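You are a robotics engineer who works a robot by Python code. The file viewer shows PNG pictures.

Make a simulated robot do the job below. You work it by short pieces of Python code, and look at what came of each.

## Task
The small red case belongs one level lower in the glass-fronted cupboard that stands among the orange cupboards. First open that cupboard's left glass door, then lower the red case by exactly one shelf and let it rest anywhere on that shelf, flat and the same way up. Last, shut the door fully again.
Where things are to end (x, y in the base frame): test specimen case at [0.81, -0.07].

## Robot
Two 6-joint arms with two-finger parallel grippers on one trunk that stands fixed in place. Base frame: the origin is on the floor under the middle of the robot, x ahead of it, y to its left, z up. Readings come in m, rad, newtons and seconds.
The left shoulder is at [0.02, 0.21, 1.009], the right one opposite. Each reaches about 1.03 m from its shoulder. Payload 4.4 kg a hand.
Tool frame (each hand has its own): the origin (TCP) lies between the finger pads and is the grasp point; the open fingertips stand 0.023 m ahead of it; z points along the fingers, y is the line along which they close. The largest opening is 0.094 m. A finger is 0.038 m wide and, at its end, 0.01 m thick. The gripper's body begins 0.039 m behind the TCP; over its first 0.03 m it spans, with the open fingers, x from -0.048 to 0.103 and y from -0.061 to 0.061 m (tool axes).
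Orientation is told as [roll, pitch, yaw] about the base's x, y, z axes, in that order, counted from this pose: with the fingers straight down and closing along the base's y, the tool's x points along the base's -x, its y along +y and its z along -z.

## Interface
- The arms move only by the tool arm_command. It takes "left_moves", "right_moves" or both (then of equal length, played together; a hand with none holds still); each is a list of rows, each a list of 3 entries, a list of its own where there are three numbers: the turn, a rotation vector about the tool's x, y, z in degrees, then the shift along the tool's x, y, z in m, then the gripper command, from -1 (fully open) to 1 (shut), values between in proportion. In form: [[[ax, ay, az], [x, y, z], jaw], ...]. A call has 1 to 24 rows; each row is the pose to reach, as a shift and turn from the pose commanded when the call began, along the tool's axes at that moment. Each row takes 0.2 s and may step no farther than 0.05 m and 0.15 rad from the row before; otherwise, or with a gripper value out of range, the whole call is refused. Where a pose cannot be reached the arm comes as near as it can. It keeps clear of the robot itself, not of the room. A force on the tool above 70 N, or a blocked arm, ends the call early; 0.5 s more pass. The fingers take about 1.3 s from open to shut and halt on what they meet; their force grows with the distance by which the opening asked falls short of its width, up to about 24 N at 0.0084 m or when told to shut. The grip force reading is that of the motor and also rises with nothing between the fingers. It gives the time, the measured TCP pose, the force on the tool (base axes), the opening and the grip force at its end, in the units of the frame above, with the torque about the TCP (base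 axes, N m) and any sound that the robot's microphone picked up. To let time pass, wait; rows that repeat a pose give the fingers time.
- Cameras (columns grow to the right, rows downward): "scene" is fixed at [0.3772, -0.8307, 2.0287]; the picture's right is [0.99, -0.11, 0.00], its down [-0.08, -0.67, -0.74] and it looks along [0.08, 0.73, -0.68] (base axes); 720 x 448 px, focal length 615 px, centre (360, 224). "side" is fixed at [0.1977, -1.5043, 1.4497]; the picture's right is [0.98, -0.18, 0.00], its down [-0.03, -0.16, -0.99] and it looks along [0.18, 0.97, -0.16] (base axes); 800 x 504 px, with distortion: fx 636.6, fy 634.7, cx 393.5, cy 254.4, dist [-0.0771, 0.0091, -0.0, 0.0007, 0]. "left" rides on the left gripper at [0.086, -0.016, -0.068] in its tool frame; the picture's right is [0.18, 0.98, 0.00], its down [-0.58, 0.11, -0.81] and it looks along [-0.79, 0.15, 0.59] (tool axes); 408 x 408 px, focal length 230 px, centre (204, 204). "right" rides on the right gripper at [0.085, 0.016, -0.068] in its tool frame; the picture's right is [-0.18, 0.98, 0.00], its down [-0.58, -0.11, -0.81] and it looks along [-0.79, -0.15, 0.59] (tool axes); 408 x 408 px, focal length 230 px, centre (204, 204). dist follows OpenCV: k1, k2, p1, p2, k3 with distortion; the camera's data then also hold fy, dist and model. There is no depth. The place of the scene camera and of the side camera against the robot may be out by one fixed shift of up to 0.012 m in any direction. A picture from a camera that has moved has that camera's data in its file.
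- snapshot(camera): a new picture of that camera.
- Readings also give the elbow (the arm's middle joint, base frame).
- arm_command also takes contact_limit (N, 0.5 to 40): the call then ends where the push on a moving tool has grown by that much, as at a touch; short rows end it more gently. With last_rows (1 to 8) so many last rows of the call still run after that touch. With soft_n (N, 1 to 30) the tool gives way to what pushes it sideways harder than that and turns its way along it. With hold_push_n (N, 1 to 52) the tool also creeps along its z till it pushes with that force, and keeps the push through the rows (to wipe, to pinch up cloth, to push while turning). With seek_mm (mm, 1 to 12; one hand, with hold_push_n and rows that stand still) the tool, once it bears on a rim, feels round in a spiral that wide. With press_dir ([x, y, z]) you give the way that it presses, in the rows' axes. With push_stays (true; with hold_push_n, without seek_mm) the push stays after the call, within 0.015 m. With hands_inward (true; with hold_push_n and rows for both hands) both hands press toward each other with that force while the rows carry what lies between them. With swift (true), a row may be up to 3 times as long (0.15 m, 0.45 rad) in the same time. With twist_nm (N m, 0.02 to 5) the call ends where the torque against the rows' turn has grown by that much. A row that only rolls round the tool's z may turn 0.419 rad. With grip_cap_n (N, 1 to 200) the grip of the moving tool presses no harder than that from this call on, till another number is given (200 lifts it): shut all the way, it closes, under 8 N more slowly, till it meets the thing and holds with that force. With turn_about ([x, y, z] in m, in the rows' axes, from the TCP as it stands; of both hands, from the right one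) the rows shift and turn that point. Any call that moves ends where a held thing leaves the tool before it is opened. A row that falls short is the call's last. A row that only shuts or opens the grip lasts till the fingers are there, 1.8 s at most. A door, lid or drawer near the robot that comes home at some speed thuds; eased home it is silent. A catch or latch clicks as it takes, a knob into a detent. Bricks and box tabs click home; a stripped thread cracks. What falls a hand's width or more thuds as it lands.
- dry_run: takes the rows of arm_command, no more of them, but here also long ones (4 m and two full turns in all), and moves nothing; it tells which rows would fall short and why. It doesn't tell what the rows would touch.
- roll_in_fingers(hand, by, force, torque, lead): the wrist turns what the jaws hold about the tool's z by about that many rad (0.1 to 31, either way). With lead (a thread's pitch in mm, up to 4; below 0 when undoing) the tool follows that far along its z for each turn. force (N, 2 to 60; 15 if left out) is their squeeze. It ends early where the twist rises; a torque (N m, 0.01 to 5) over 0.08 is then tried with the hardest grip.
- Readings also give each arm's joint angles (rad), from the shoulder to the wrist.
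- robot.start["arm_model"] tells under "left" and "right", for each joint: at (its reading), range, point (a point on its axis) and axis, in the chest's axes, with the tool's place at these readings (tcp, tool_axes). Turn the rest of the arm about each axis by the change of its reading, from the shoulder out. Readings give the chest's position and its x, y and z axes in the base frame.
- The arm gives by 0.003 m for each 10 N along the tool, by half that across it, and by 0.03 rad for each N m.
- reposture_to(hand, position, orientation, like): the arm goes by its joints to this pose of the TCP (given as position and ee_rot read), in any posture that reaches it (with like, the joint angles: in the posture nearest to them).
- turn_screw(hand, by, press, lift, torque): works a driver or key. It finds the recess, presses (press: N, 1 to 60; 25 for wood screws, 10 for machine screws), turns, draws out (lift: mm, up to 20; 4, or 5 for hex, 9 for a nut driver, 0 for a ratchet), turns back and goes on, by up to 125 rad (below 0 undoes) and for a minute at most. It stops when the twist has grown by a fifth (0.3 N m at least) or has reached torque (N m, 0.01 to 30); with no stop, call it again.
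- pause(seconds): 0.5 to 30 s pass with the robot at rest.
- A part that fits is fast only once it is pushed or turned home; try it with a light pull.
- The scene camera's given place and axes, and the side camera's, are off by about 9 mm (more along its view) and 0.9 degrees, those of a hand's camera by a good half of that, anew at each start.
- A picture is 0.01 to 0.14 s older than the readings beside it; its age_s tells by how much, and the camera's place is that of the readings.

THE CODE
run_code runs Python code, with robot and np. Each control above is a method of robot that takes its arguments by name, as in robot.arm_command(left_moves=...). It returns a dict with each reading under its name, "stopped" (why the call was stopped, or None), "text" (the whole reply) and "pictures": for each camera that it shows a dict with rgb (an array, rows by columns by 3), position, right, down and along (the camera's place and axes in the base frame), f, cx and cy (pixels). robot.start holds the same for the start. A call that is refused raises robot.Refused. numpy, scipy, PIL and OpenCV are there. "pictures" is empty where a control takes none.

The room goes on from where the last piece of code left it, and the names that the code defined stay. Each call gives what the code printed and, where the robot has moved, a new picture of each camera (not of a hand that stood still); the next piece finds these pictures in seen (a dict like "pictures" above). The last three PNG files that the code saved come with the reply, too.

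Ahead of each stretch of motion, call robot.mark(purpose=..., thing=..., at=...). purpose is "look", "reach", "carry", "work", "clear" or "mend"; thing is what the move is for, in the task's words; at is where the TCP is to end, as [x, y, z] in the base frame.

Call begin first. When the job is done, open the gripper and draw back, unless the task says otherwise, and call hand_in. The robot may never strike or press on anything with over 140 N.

Request:
begin()

```text
The code runs in /workdir/runs/start0.
time: 0.0
left_position: [0.3956, 0.2121, 1.4754]
left_ee_rot: [0.0, -0.001, 0.001]
left_ft_force: [0.0, -0.6, 0.7]
left_wrist_torque: [0.03, 0.04, -0.02]
left_opening: 0.0939
left_grip_force: 0.1
left_joint angles: [-0.684, 0.089, 0.0, 1.255, -0.298, 2.007, 0.586]
left_elbow: [0.0826, 0.32, 1.4637]
right_position: [0.3965, -0.2111, 1.4758]
right_ee_rot: [-0.001, -0.001, 0.0]
right_ft_force: [-0.8, -0.5, 0.1]
right_wrist_torque: [0.01, 0.03, -0.01]
right_opening: 0.0938
right_grip_force: 0.0
right_joint angles: [-0.684, 0.089, 0.0, 1.253, -0.298, 2.007, 0.585]
right_elbow: [0.0812, -0.3203, 1.461]
chest position: [0.0006, 0.0006, 1.0076]
chest axes: [[1.0, 0.0, 0.0], [0.0, 1.0, 0.0], [0.0, 0.0, 1.0]]
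at 0 s; pictures: scene, right, left, side
```

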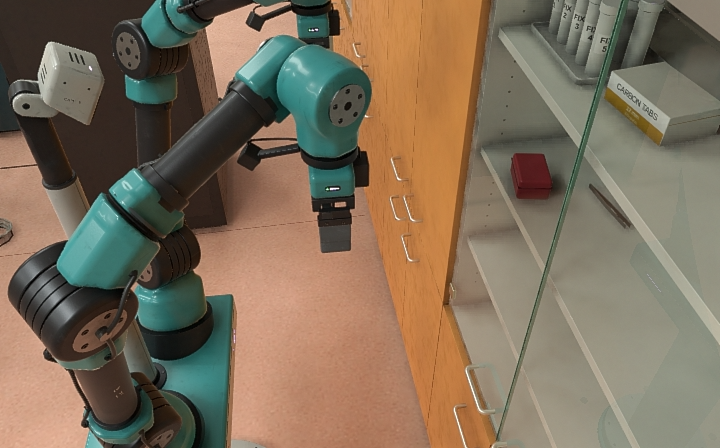

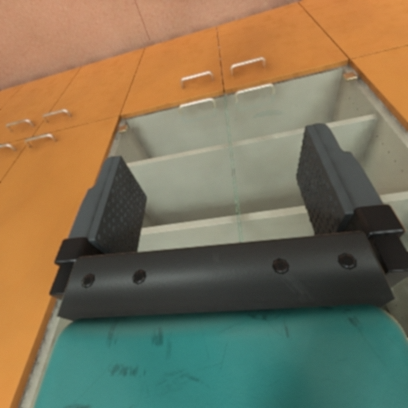

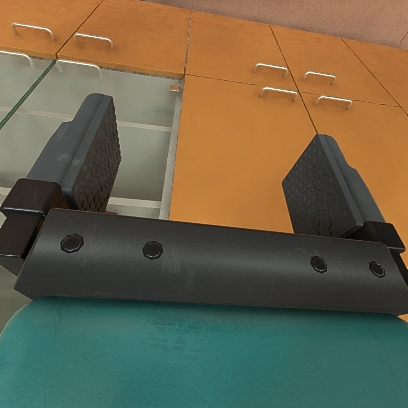

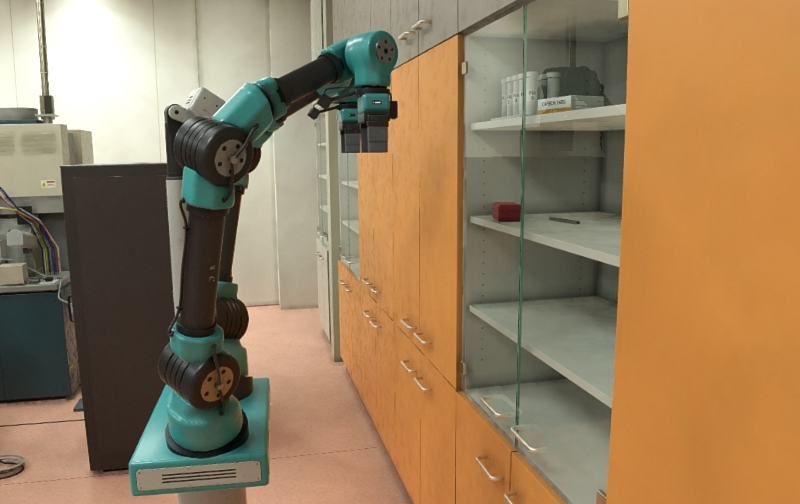

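```python
import numpy as np, json
from PIL import Image
S=robot.start
for k,v in S.items():
    if k not in('pictures','text'): print(k,v)
for c,p in S['pictures'].items():
    print(c,{k:(v if k!='rgb' else v.shape) for k,v in p.items()})
def save(p,name,box=None,sc=2):
    im=Image.fromarray(np.asarray(p['rgb']).astype(np.uint8))
    if box: im=im.crop(box)
    im=im.resize((int(im.width*sc),int(im.height*sc)),Image.LANCZOS); im.save(name)
save(S['pictures']['scene'],'scene.png')
save(S['pictures']['side'],'side.png')
save(S['pictures']['right'],'right.png',sc=3)
```

```text
stopped None
time 0.0
left_position [0.3956, 0.2121, 1.4754]
left_ee_rot [0.0, -0.001, 0.001]
left_ft_force [0.0, -0.6, 0.7]
left_wrist_torque [0.03, 0.04, -0.02]
left_opening 0.0939
left_grip_force 0.1
left_joint angles [-0.684, 0.089, 0.0, 1.255, -0.298, 2.007, 0.586]
left_elbow [0.0826, 0.32, 1.4637]
right_position [0.3965, -0.2111, 1.4758]
right_ee_rot [-0.001, -0.001, 0.0]
right_ft_force [-0.8, -0.5, 0.1]
right_wrist_torque [0.01, 0.03, -0.01]
right_opening 0.0938
right_grip_force 0.0
right_joint angles [-0.684, 0.089, 0.0, 1.253, -0.298, 2.007, 0.585]
right_elbow [0.0812, -0.3203, 1.461]
chest position [0.0006, 0.0006, 1.0076]
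chest axes [[1.0, 0.0, 0.0], [0.0, 1.0, 0.0], [0.0, 0.0, 1.0]]
arm_model {'left': {'at': [-0.68452, 0.08901, 0.0, 1.25454, -0.29758, 2.00678, 0.58695], 'range': [[-2.25147, 2.25147], [-1.46608, 2.05949], [0.0, 0.0], [0.03491, 2.56563], [-2.86234, 2.86234], [-2.00713, 2.00713], [-3.00197, 3.00197]], 'point': [[0.02, 0.1484, -0.1677], [0.02, 0.2096, 0.0], [0.0297, 0.2501, 0.134], [0.0839, 0.3191, 0.452], [0.1662, 0.2789, 0.5376], [0.3954, 0.2114, 0.6441], [0.3954, 0.2114, 0.5741]], 'axis': [[0.0, 0.3429, 0.9394], [0.6323, 0.7278, -0.2657], [0.0, 0.0, 0.0], [0.6323, 0.7278, -0.2657], [-0.7548, 0.5014, -0.4229], [0.5533, 0.833, 0.0001], [-0.0005, 0.0003, 1.0]], 'slides': [False, False, False, False, False, False, False], 'tcp': [0.3955, 0.2113, 0.4671], 'tool_axes': [[-1.0, -0.0005, -0.0005], [-0.0005, 1.0, -0.0002], [0.0005, -0.0003, -1.0]]}, 'right': {'at': [-0.68347, 0.08971, 0.0, 1.25315, -0.29775, 2.00783, 0.58503], 'range': [[-2.25147, 2.25147], [-1.46608, 2.05949], [0.0, 0.0], [0.03491, 2.56563], [-2.86234, 2.86234], [-2.00713, 2.00713], [-3.00197, 3.00197]], 'point': [[0.02, -0.1484, -0.1677], [0.02, -0.2096, 0.0], [0.0297, -0.2501, 0.134], [0.0841, -0.319, 0.452], [0.1665, -0.2789, 0.5376], [0.3957, -0.2117, 0.6442], [0.3957, -0.2117, 0.5742]], 'axis': [[0.0, 0.3429, -0.9394], [-0.6315, 0.7284, 0.2659], [0.0, 0.0, 0.0], [-0.6315, 0.7284, 0.2659], [0.7553, 0.5004, 0.4232], [-0.5523, 0.8337, 0.0], [0.0, 0.0001, -1.0]], 'slides': [False, False, False, False, False, False, False], 'tcp': [0.3957, -0.2117, 0.4672], 'tool_axes': [[-1.0, 0.0, 0.0], [0.0, 1.0, 0.0001], [0.0, 0.0001, -1.0]]}}
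scene {'position': array([ 0.3772, -0.8307,  2.0287]), 'right': array([ 0.9938, -0.1114,  0.    ]), 'down': array([-0.0754, -0.6728, -0.736 ]), 'along': array([ 0.082 ,  0.7314, -0.677 ]), 'f': 615.4, 'cx': 360.0, 'cy': 224.0, 'age_s': 0.114, 'rgb': (448, 720, 3)}
right {'position': array([ 0.31  , -0.1973,  1.5452]), 'right': array([ 1.856e-01,  9.826e-01, -4.000e-04]), 'down': array([ 0.5817, -0.1094,  0.806 ]), 'along': array([ 0.792 , -0.1498, -0.5919]), 'f': 230.0, 'cx': 204.0, 'cy': 204.0, 'age_s': 0.025, 'rgb': (408, 408, 3)}
left {'position': array([0.3111, 0.1956, 1.5445]), 'right': array([-0.1849,  0.9827, -0.0014]), 'down': array([0.581 , 0.1105, 0.8063]), 'along': array([ 0.7926,  0.1483, -0.5914]), 'f': 230.0, 'cx': 204.0, 'cy': 204.0, 'age_s': 0.037, 'rgb': (408, 408, 3)}
side {'position': array([ 0.1977, -1.5043,  1.4497]), 'right': array([ 0.9839, -0.1789,  0.    ]), 'down': array([-0.0287, -0.1576, -0.9871]), 'along': array([ 0.1766,  0.9712, -0.1601]), 'f': 636.6, 'cx': 393.5, 'cy': 254.4, 'fy': 634.7, 'dist': array([-0.0771,  0.0091, -0.    ,  0.0007,  0.    ]), 'model': 'radial', 'age_s': 0.084, 'rgb': (504, 800, 3)}
at 0 s; pictures: scene.png, side.png, right.png
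```

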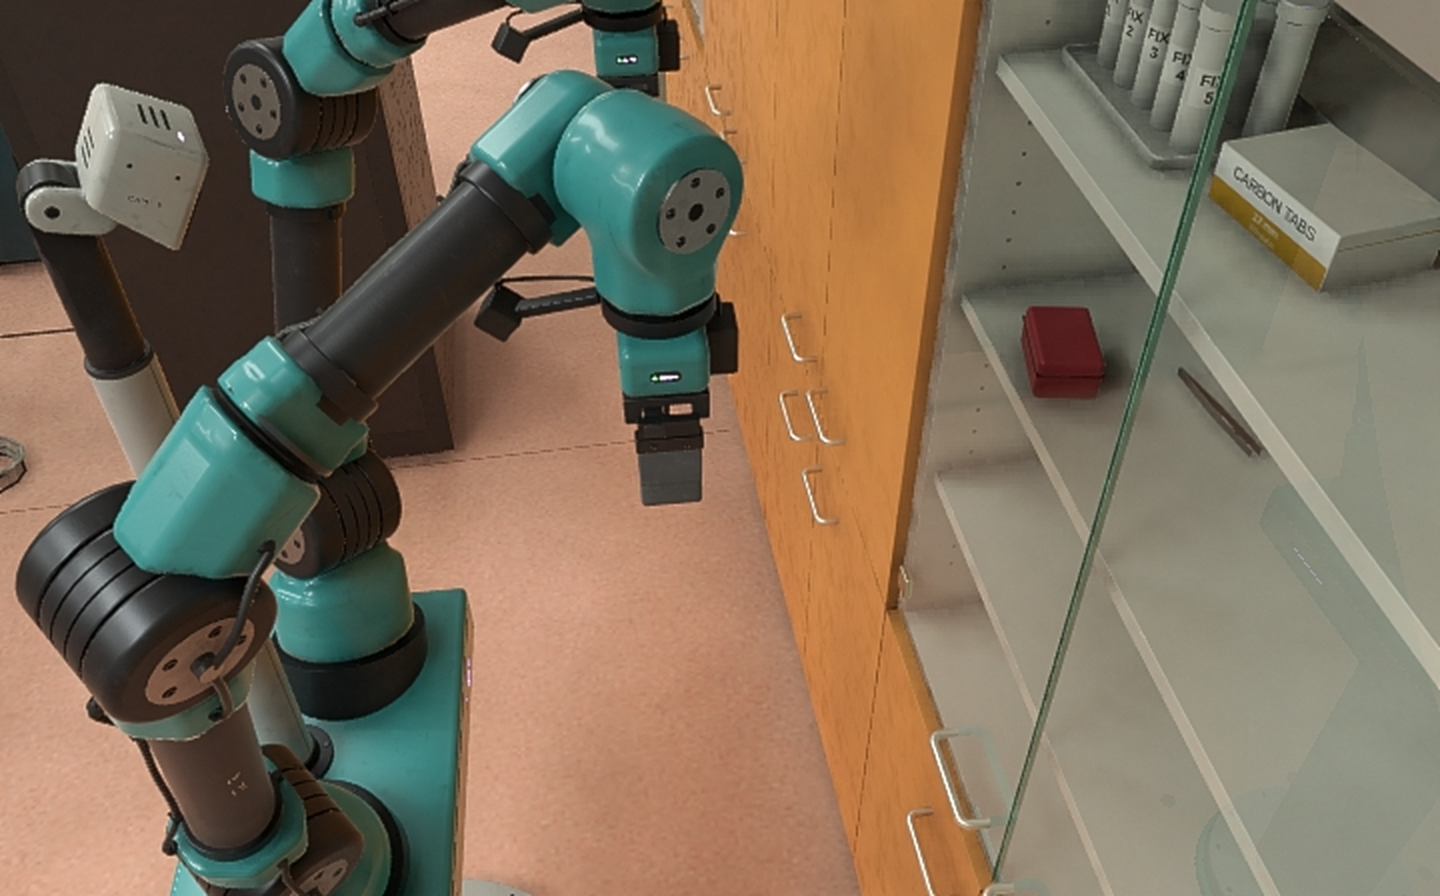

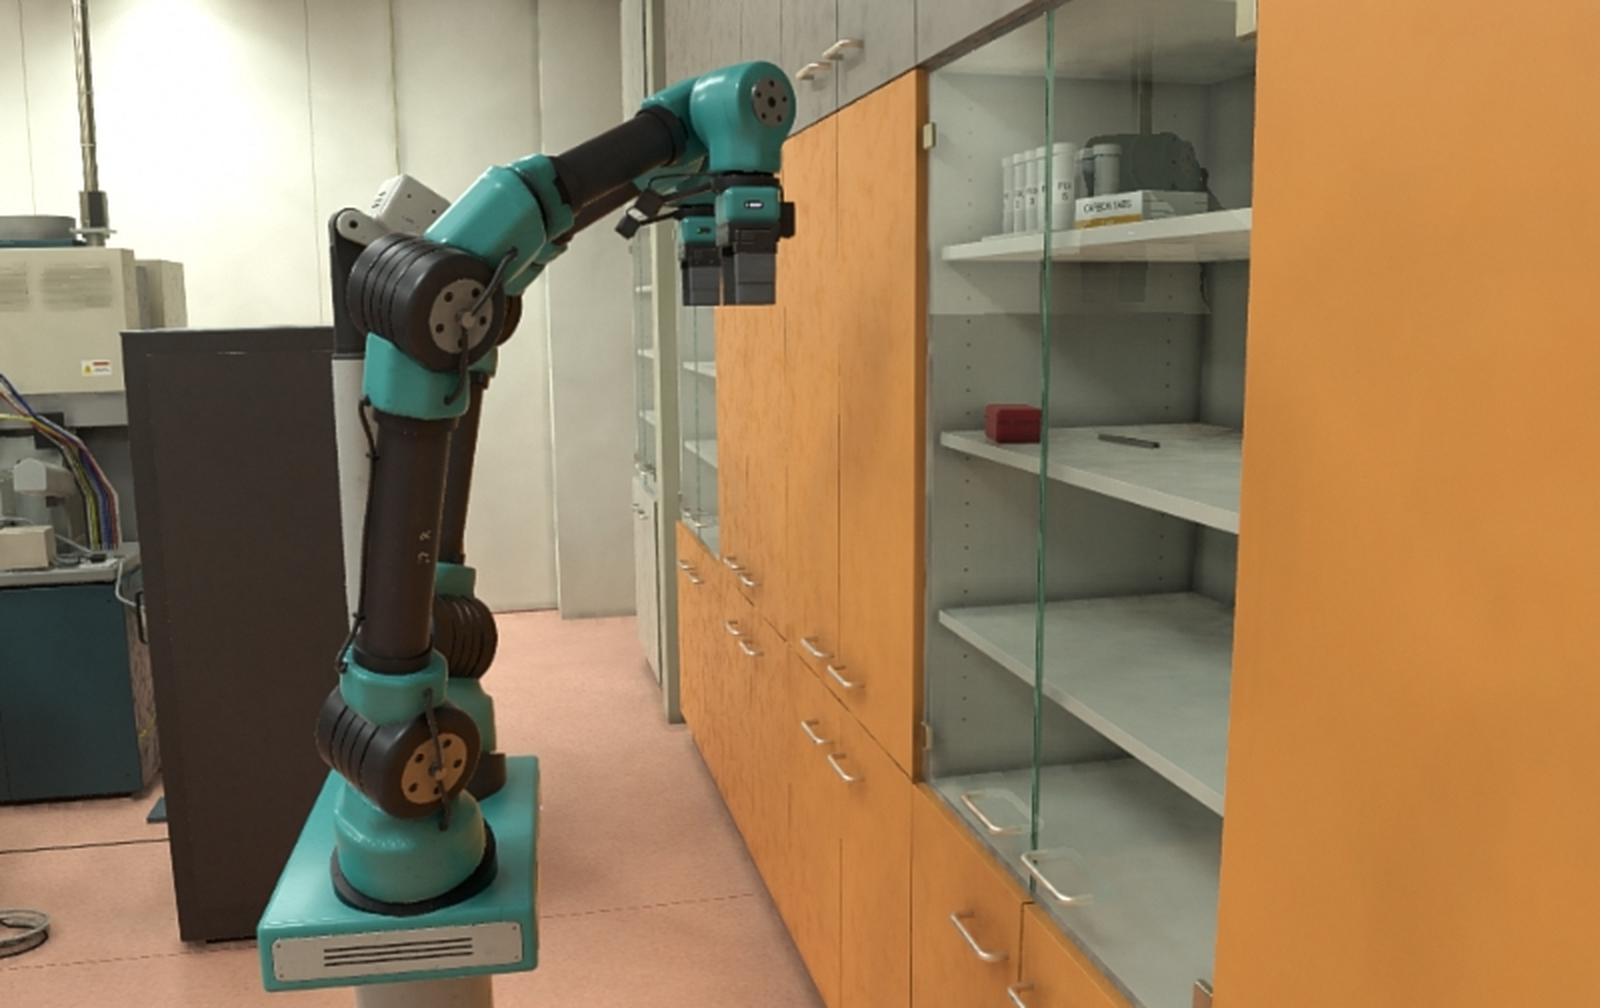

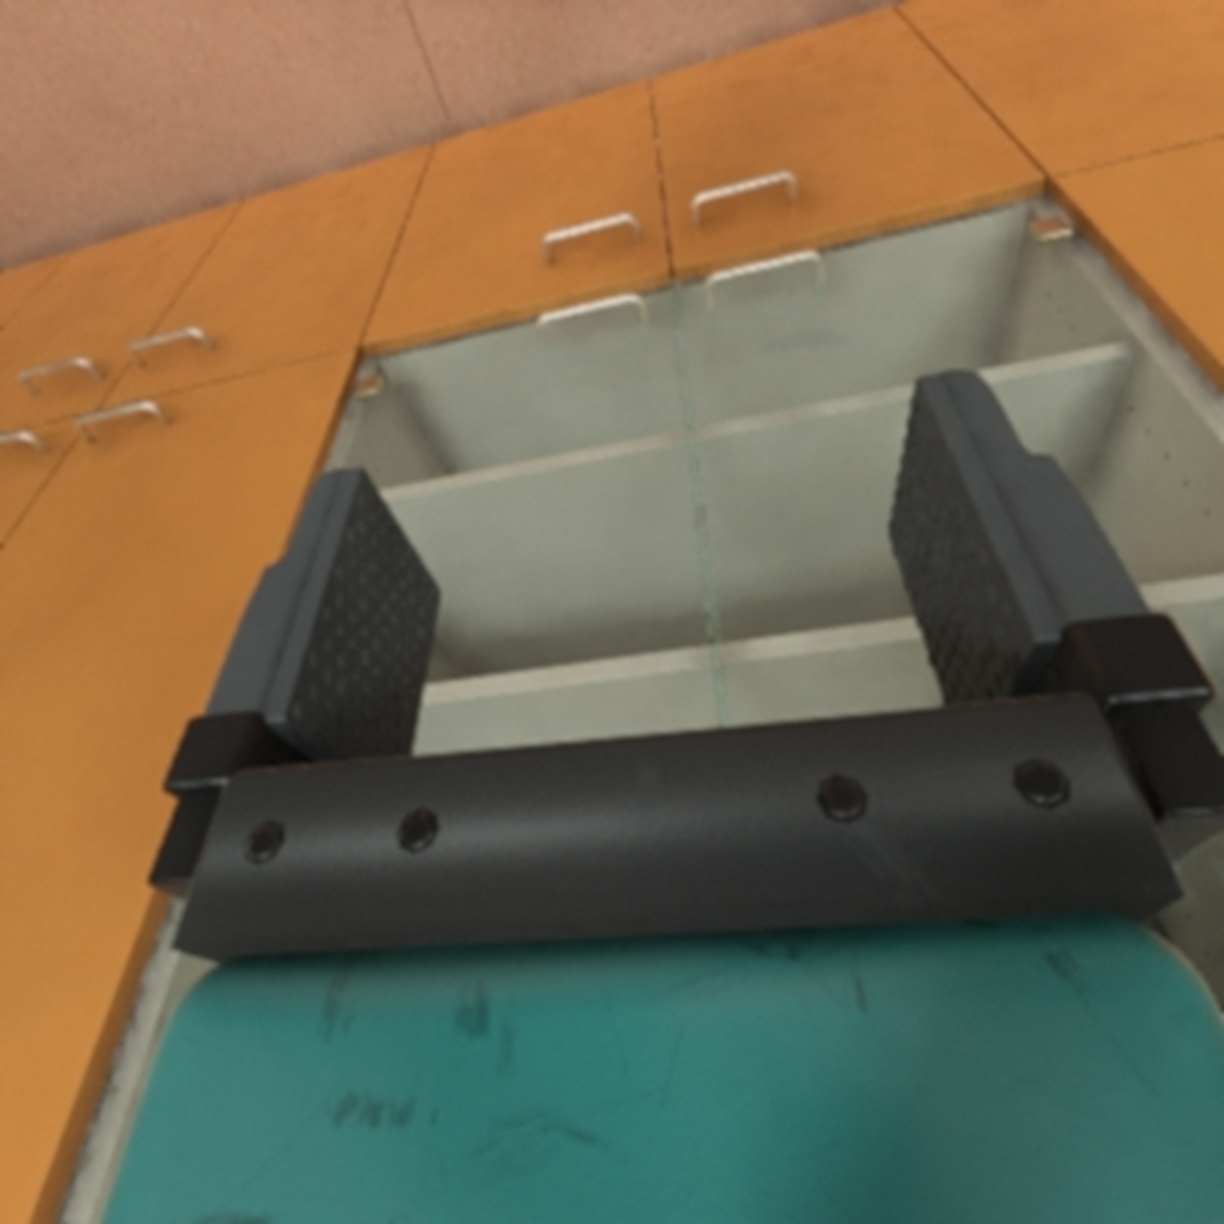

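```python
import cv2
from PIL import ImageDraw
def crop(p,name,box,sc=6,grid=10):
    im=Image.fromarray(np.asarray(p['rgb']).astype(np.uint8)).crop(box)
    im=im.resize((im.width*sc,im.height*sc),Image.BICUBIC)
    d=ImageDraw.Draw(im)
    for x in range((box[0]//grid+1)*grid,box[2],grid):
        X=(x-box[0]+.5)*sc; d.line([(X,0),(X,8)],fill=(0,0,255)); d.text((X+2,8),str(x),fill=(0,0,255))
    for y in range((box[1]//grid+1)*grid,box[3],grid):
        Y=(y-box[1]+.5)*sc; d.line([(0,Y),(8,Y)],fill=(0,0,255)); d.text((10,Y-5),str(y),fill=(0,0,255))
    im.save(name)
P0=S['pictures']
crop(P0['side'],'a.png',(440,340,600,504),6)
crop(P0['scene'],'b.png',(420,270,560,448),6)
crop(P0['left'],'c.png',(0,0,204,130),6)
```

```text
at 0 s; pictures: a.png, b.png, c.png
```

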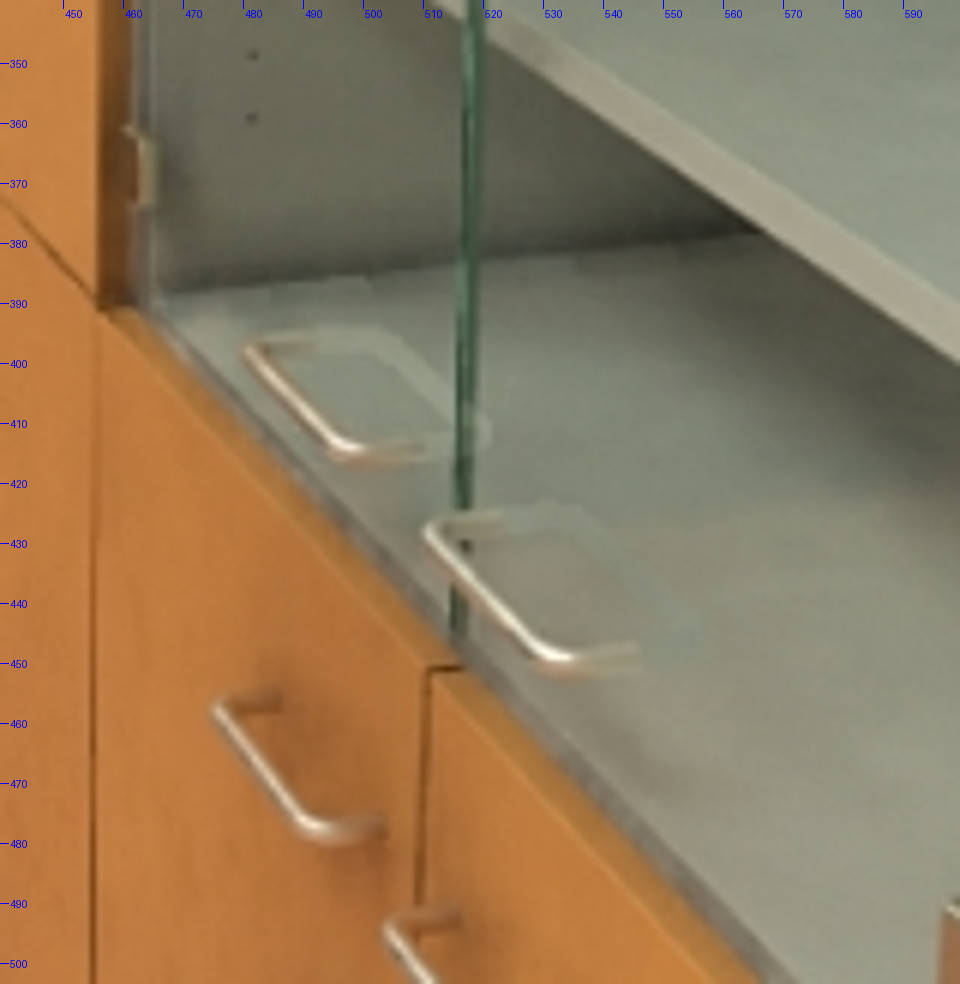

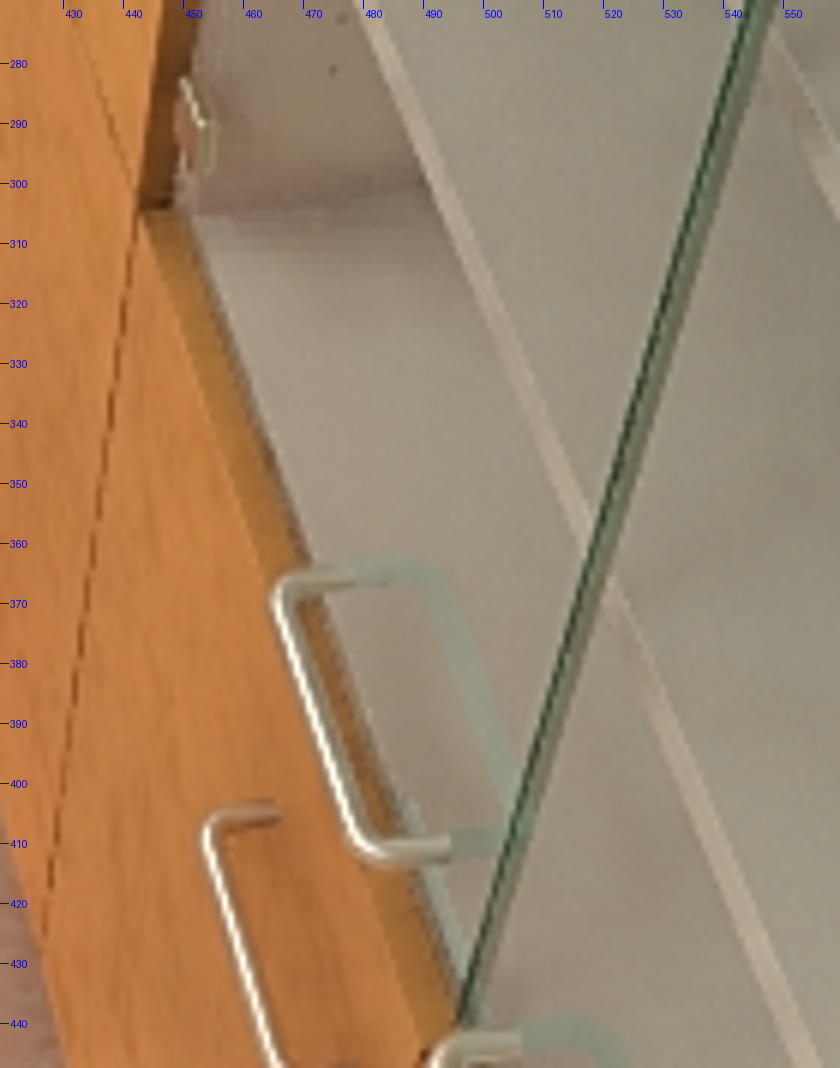

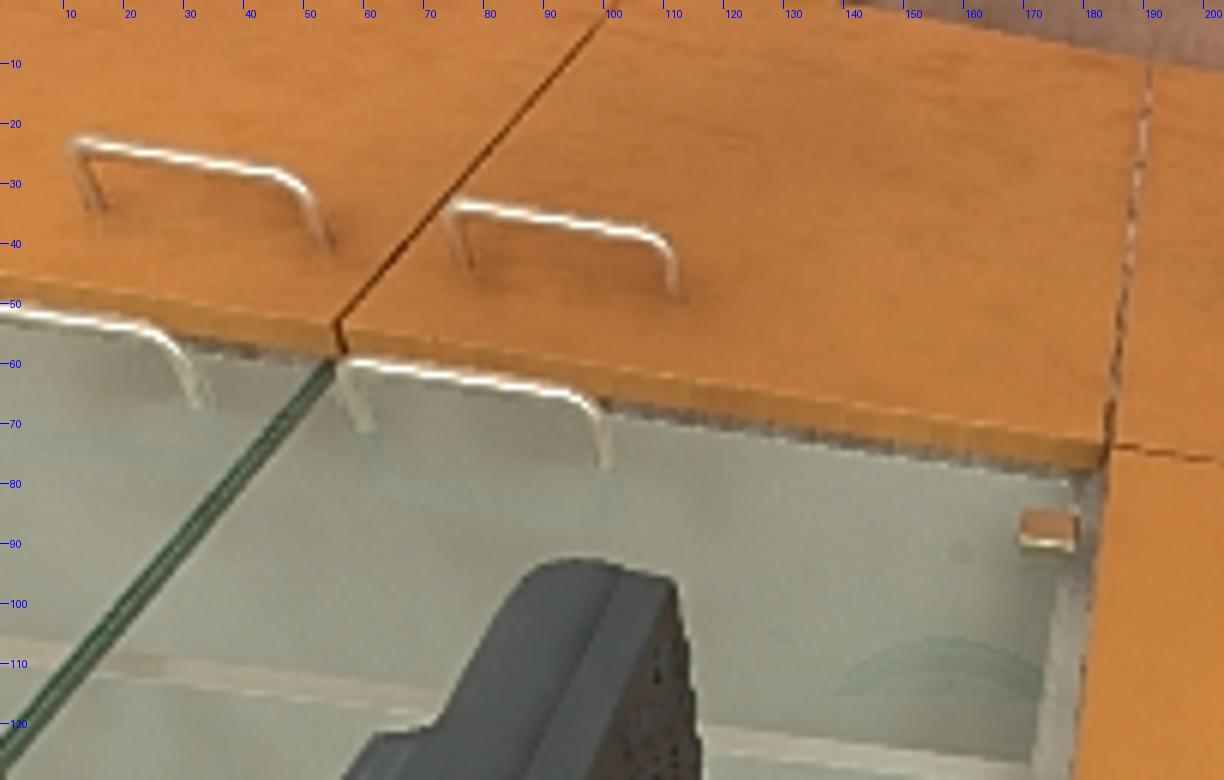

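```python
crop(P0['right'],'a.png',(170,30,400,150),6)
crop(P0['scene'],'b.png',(455,130,595,260),7)
crop(P0['side'],'c.png',(450,180,630,340),6)
```

```text
at 0 s; pictures: a.png, b.png, c.png
```

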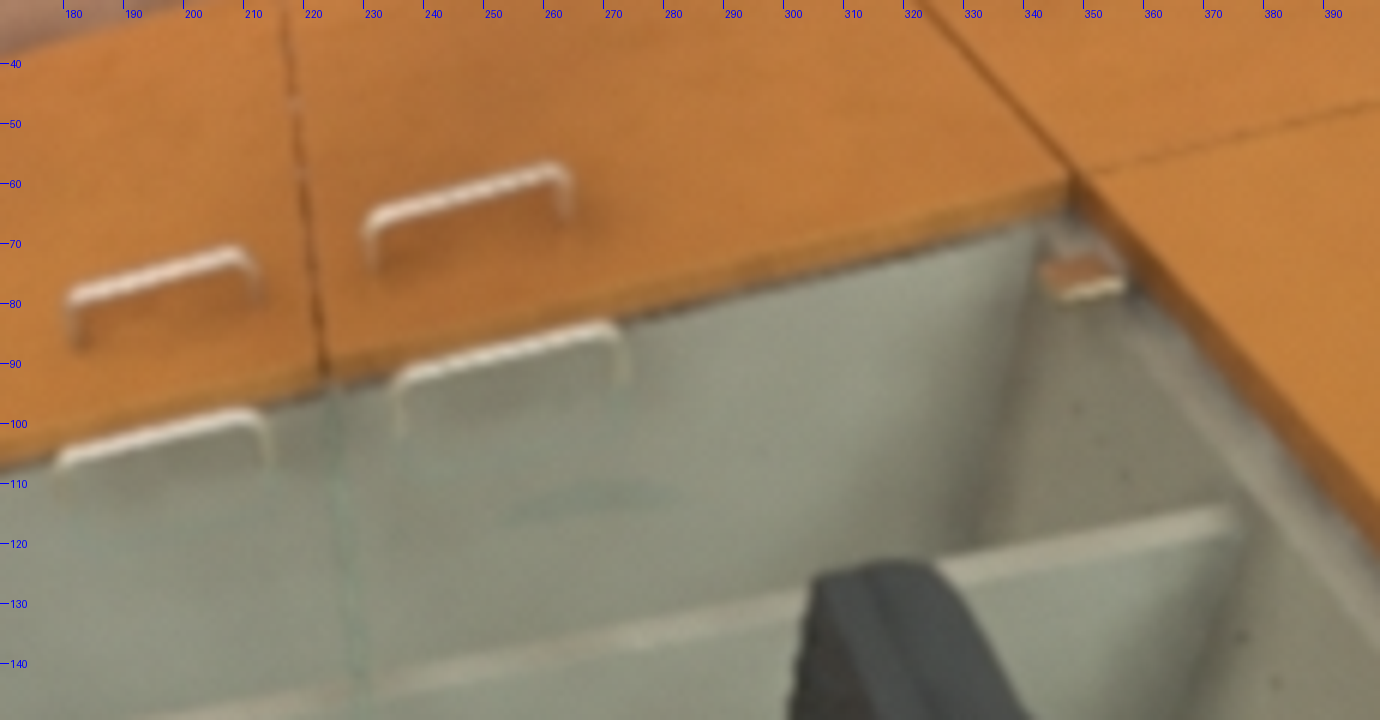

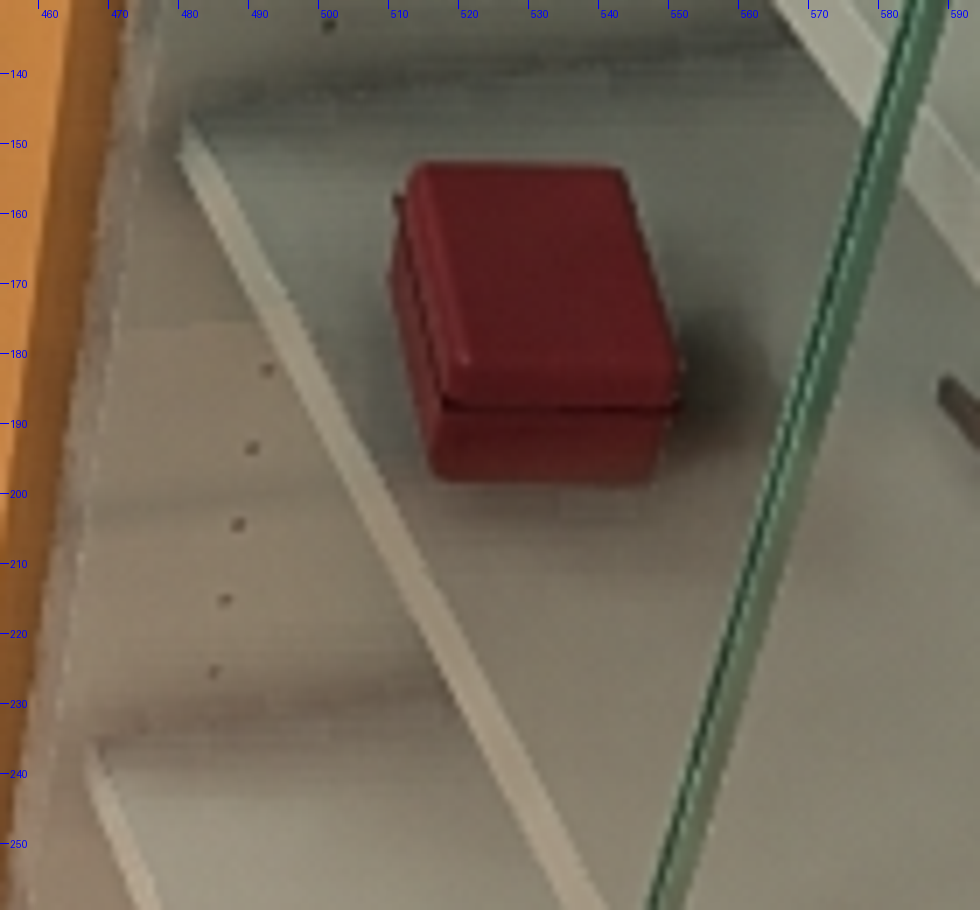

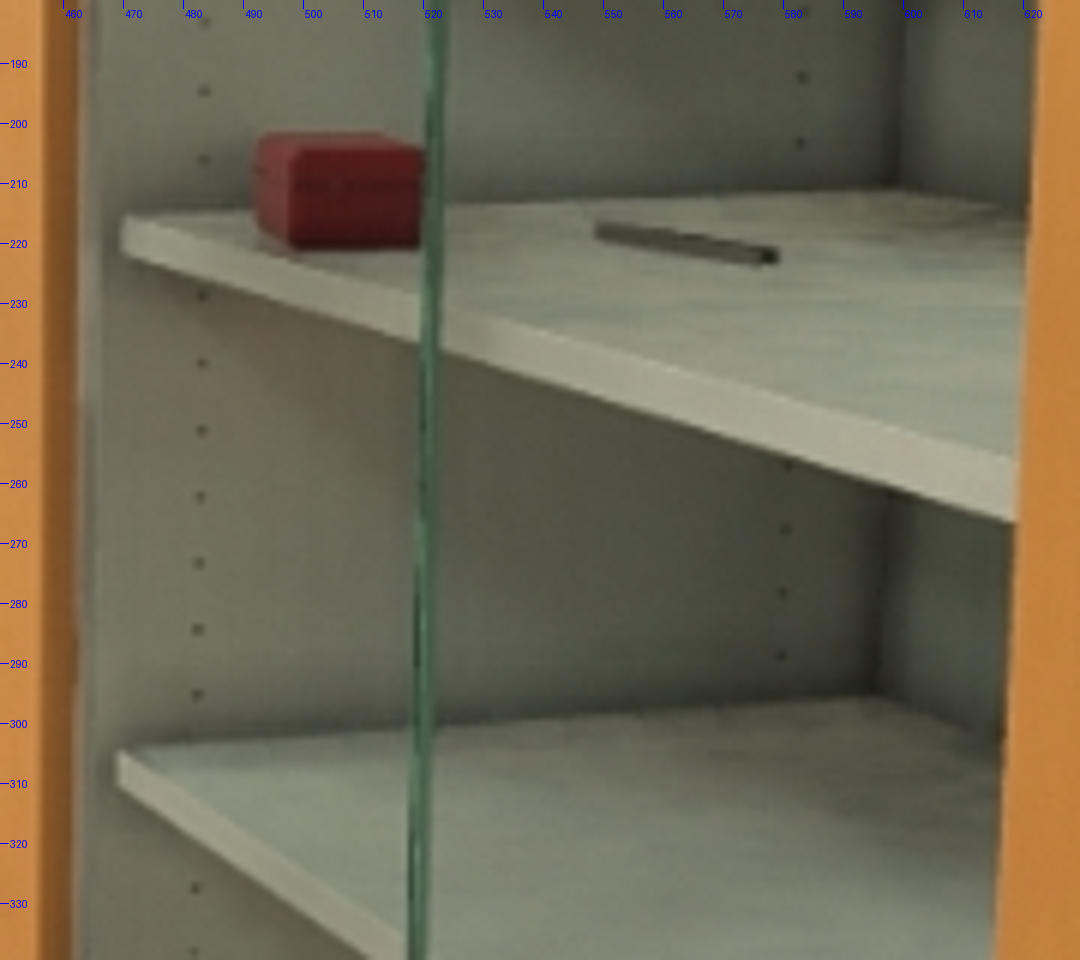

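```python
from scipy.spatial.transform import Rotation as Rot
from scipy.optimize import least_squares
def camR(p): 
    R=np.array([p['right'],p['down'],p['along']],float); u,s,vt=np.linalg.svd(R); return u@vt
def proj(p,X,corr=None):
    R=camR(p); c=np.array(p['position'],float)
    Xc=(np.atleast_2d(X)-c)@R.T
    if corr is not None: Xc=Rot.from_rotvec(corr[:3]).apply(Xc-corr[3:6])
    x=Xc[:,0]/Xc[:,2]; y=Xc[:,1]/Xc[:,2]
    if 'dist' in p:
        k1,k2,p1,p2,k3=p['dist']; r2=x*x+y*y; k=1+k1*r2+k2*r2**2+k3*r2**3
        x,y=x*k+2*p1*x*y+p2*(r2+2*x*x), y*k+p1*(r2+2*y*y)+2*p2*x*y
    return np.c_[p['f']*x+p['cx']-.5,p.get('fy',p['f'])*y+p['cy']-.5]
def tri(obs,corrs={},x0=(0.75,-0.1,1.1)):
    f=lambda X: np.concatenate([proj(p,X,corrs.get(n))[0]-np.array(uv) for n,p,uv in obs])
    r=least_squares(f,x0); return r.x,r.fun
feat={
'hfootL':dict(side=(491.7,396.3),scene=(478.5,365.3),left=(100,77.3),right=(273.3,93.5)),
'hfootR':dict(side=(510,414.3),scene=(494.3,410.7),left=(60.5,71),right=(236.3,102)),
'hcornL':dict(side=(480,397),scene=(465,366.7),left=(98.7,65.5),right=(272,83.3)),
'hcornR':dict(side=(497.5,415.7),scene=(480.3,412),left=(54.7,59),right=(235.5,92.6)),
'midtop':dict(side=(510.8,451),scene=(490,445),left=(55.5,53),right=(222.7,88)),
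'cornL':dict(side=(455.7,391),scene=(442.5,304),left=(184,73.5),right=(348.3,58.7)),
'lowfootL':dict(side=(486,456),scene=(465.5,404.7),left=(111.7,49.3),right=(263.7,66)),
'lowfootR':dict(side=(503.3,477.7),left=(77,44),right=(231.5,74)),
'rhfootL':dict(side=(523,426.3),scene=(506,443.3),left=(32.7,67),right=(214.3,107)),
'sh2':dict(side=(470,215.3),scene=(481.5,146.7)),
'sh1':dict(side=(469,304.3),scene=(467.7,236),right=(375,117.5)),
'casebotFR':dict(side=(498.3,221),scene=(517,198.3)),
'casebotBR':dict(side=(520.3,220.7),scene=(547.5,199)),
'casetopFR':dict(side=(498.5,204),scene=(520.3,181)),
'casetopFL':dict(side=(492.3,201.7),scene=(513.3,152.8)),
'casetopBL':dict(side=(512.7,201.6),scene=(543,153.7)),
}
for k,o in feat.items():
    X,r=tri([(n,P0[n],uv) for n,uv in o.items()]); print(k,X.round(4),r.round(1))
crop(P0['scene'],'b.png',(290,170,390,270),8)
crop(P0['side'],'c.png',(300,70,410,170),8)
crop(P0['side'],'a.png',(440,0,640,160),6)
```

```text
hfootL [ 0.7208 -0.0525  0.8349] [ 2.2  0.8 -7.4  2.3 -0.1  8.7 -0.3 -1. ]
hfootR [ 0.7262 -0.1683  0.8348] [ 2.2  0.9 -7.7  2.2 -0.5  9.6 -0.1 -1.4]
hcornL [ 0.6883 -0.0539  0.8348] [ 1.7  1.3 -7.8  2.8 -1.1  9.5  1.1 -1.1]
hcornR [ 0.6929 -0.1711  0.8371] [ 1.8  0.2 -8.4  3.1  0.4 10.2 -0.9 -1.4]
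midtop [ 0.7152 -0.2065  0.7599] [ 1.7  1.2 -8.5  2.2 -0.8 10.1  0.2 -0.3]
cornL [0.6983 0.1952 0.7547] [ 1.9  0.9 -6.1  3.3 -1.6  7.6  2.2 -1. ]
lowfootL [ 0.7076 -0.0555  0.6735] [ 1.4  0.8 -7.5  2.4 -0.8  9.1  0.5 -0.8]
lowfootR [ 0.7038 -0.1703  0.6736] [-2.1  1.2 -1.9  6.2 -0.1 -3.5]
rhfootL [ 0.7287 -0.244   0.8377] [ 2.4  1.1 -8.3  1.9 -0.2 10.1 -1.1 -1.2]
sh2 [0.7416 0.1968 1.2725] [ 5.6 -0.2 -4.2 -0.4]
sh1 [0.7352 0.1762 1.0224] [ 4.8 -0.4 -4.6  2.9  2.4  2.2]
casebotFR [0.7635 0.0218 1.2757] [ 6.6 -0.5 -4.9 -0.4]
casebotBR [0.8192 0.0117 1.2772] [ 6.8 -0.7 -5.  -0.4]
casetopFR [0.762  0.0198 1.3192] [ 6.6 -0.5 -4.7 -0.4]
casetopFL [0.7759 0.1086 1.3177] [ 6.1 -0.4 -4.4 -0.4]
casetopBL [0.831  0.0979 1.3188] [ 6.7 -0.7 -4.8 -0.4]
at 0 s; pictures: b.png, c.png, a.png
```

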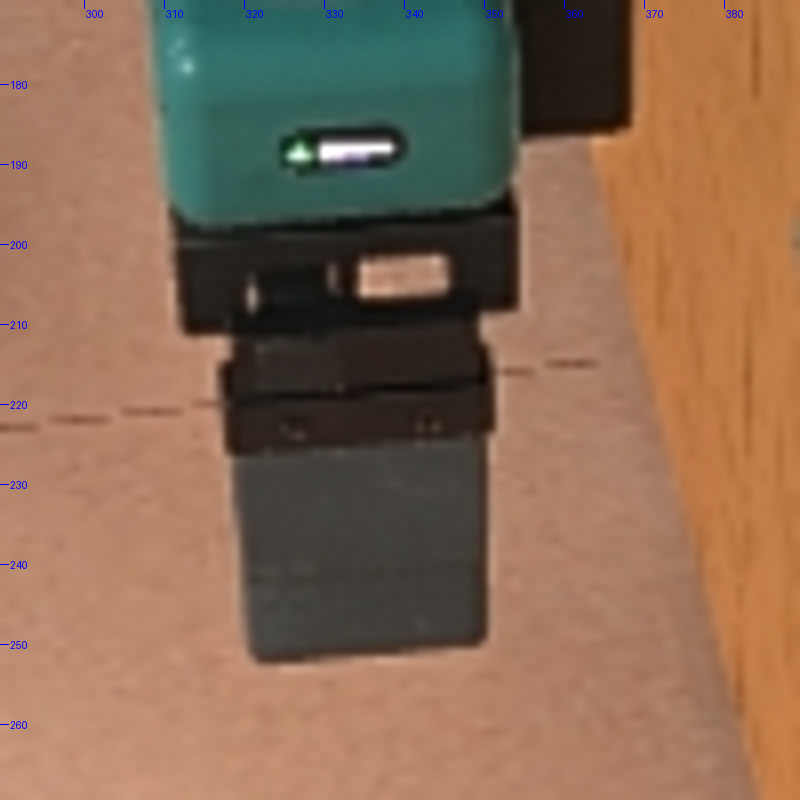

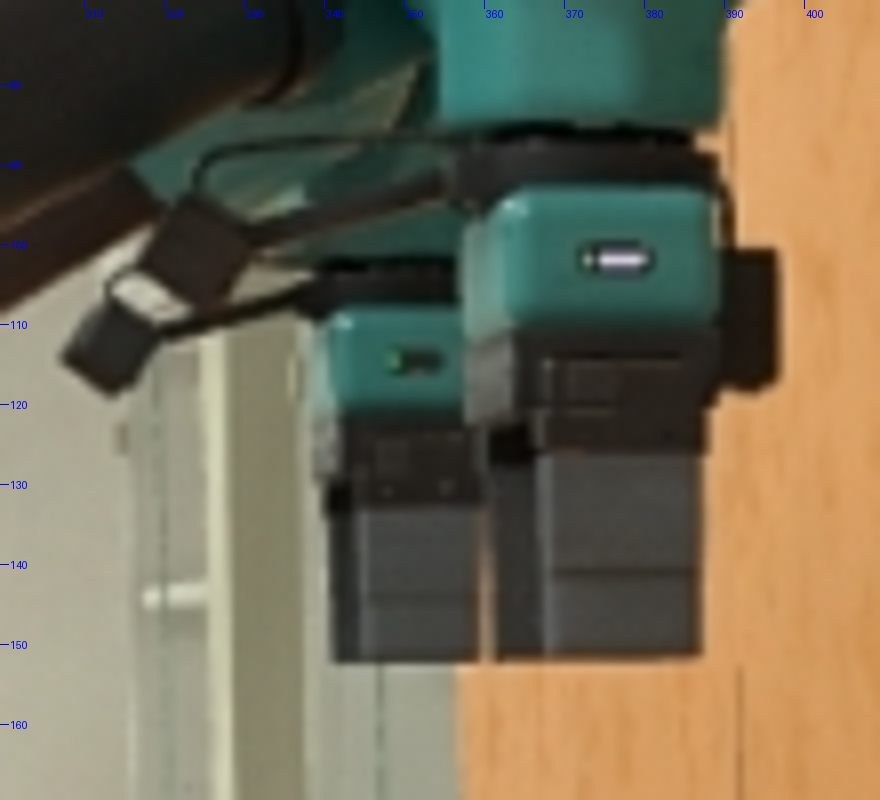

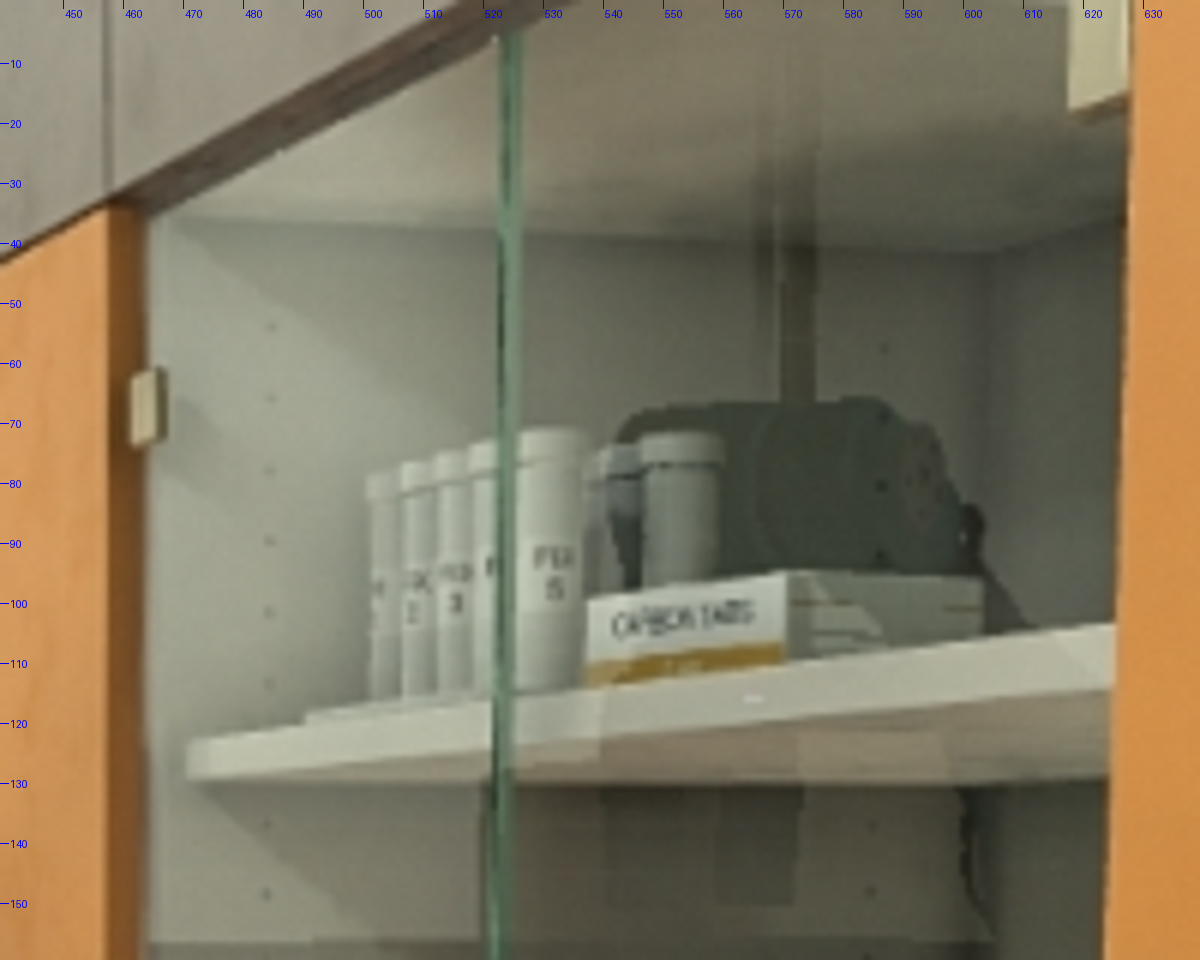

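```python
R0=np.diag([-1.,1,-1])
def Rtool(rpy): return Rot.from_euler('xyz',rpy).as_matrix()@R0
def pose(r,h): return np.array(r[h+'_position']),Rtool(r[h+'_ee_rot'])
for h in('left','right'):
    p,R=pose(S,h)
    for sx in(1,-1):
        for sy in(-1,1):
            X=p+R@np.array([sx*.019,sy*.047,.023]); Xo=p+R@np.array([sx*.019,sy*.057,.023])
            print(h,sx,sy,proj(P0[h],X).round(1),proj(P0[h],Xo).round(1),'scene',proj(P0['scene'],Xo).round(1),'side',proj(P0['side'],X).round(1),proj(P0['side'],Xo).round(1))
crop(P0['left'],'a.png',(0,70,408,290),4,20)
crop(P0['right'],'b.png',(30,100,408,320),4,20)
crop(P0['scene'],'c.png',(470,0,600,100),6)
```

```text
left 1 -1 [[108.8 114.2]] [[ 84.9 110.4]] scene [[298.4  91.1]] side [[345.9 150.2]] [[346.3 150.1]]
left 1 1 [[303.6 145.5]] [[321.6 148.3]] scene [[296.1  60.8]] side [[342.2 150.2]] [[341.9 150.2]]
left -1 -1 [[118.2 173.1]] [[ 99.9 170.8]] scene [[319.4  89.9]] side [[360.4 150.1]] [[360.9 150.1]]
left -1 1 [[271.9 192.3]] [[286.6 194.1]] scene [[315.6  59.8]] side [[356.  150.2]] [[355.5 150.2]]
right 1 -1 [[110.9 147.6]] [[ 93.1 150.4]] scene [[311.6 258.3]] side [[369.5 149.5]] [[370.2 149.5]]
right 1 1 [[304.1 116.9]] [[327.8 113.1]] scene [[307.3 201.7]] side [[363.1 149.7]] [[362.4 149.7]]
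right -1 -1 [[140.8 193.5]] [[126.3 195.3]] scene [[340.7 255.9]] side [[388.6 149.5]] [[389.5 149.5]]
right -1 1 [[293.6 174.6]] [[311.8 172.4]] scene [[333.7 199.8]] side [[380.9 149.7]] [[380.2 149.7]]
at 0 s; pictures: a.png, b.png, c.png
```

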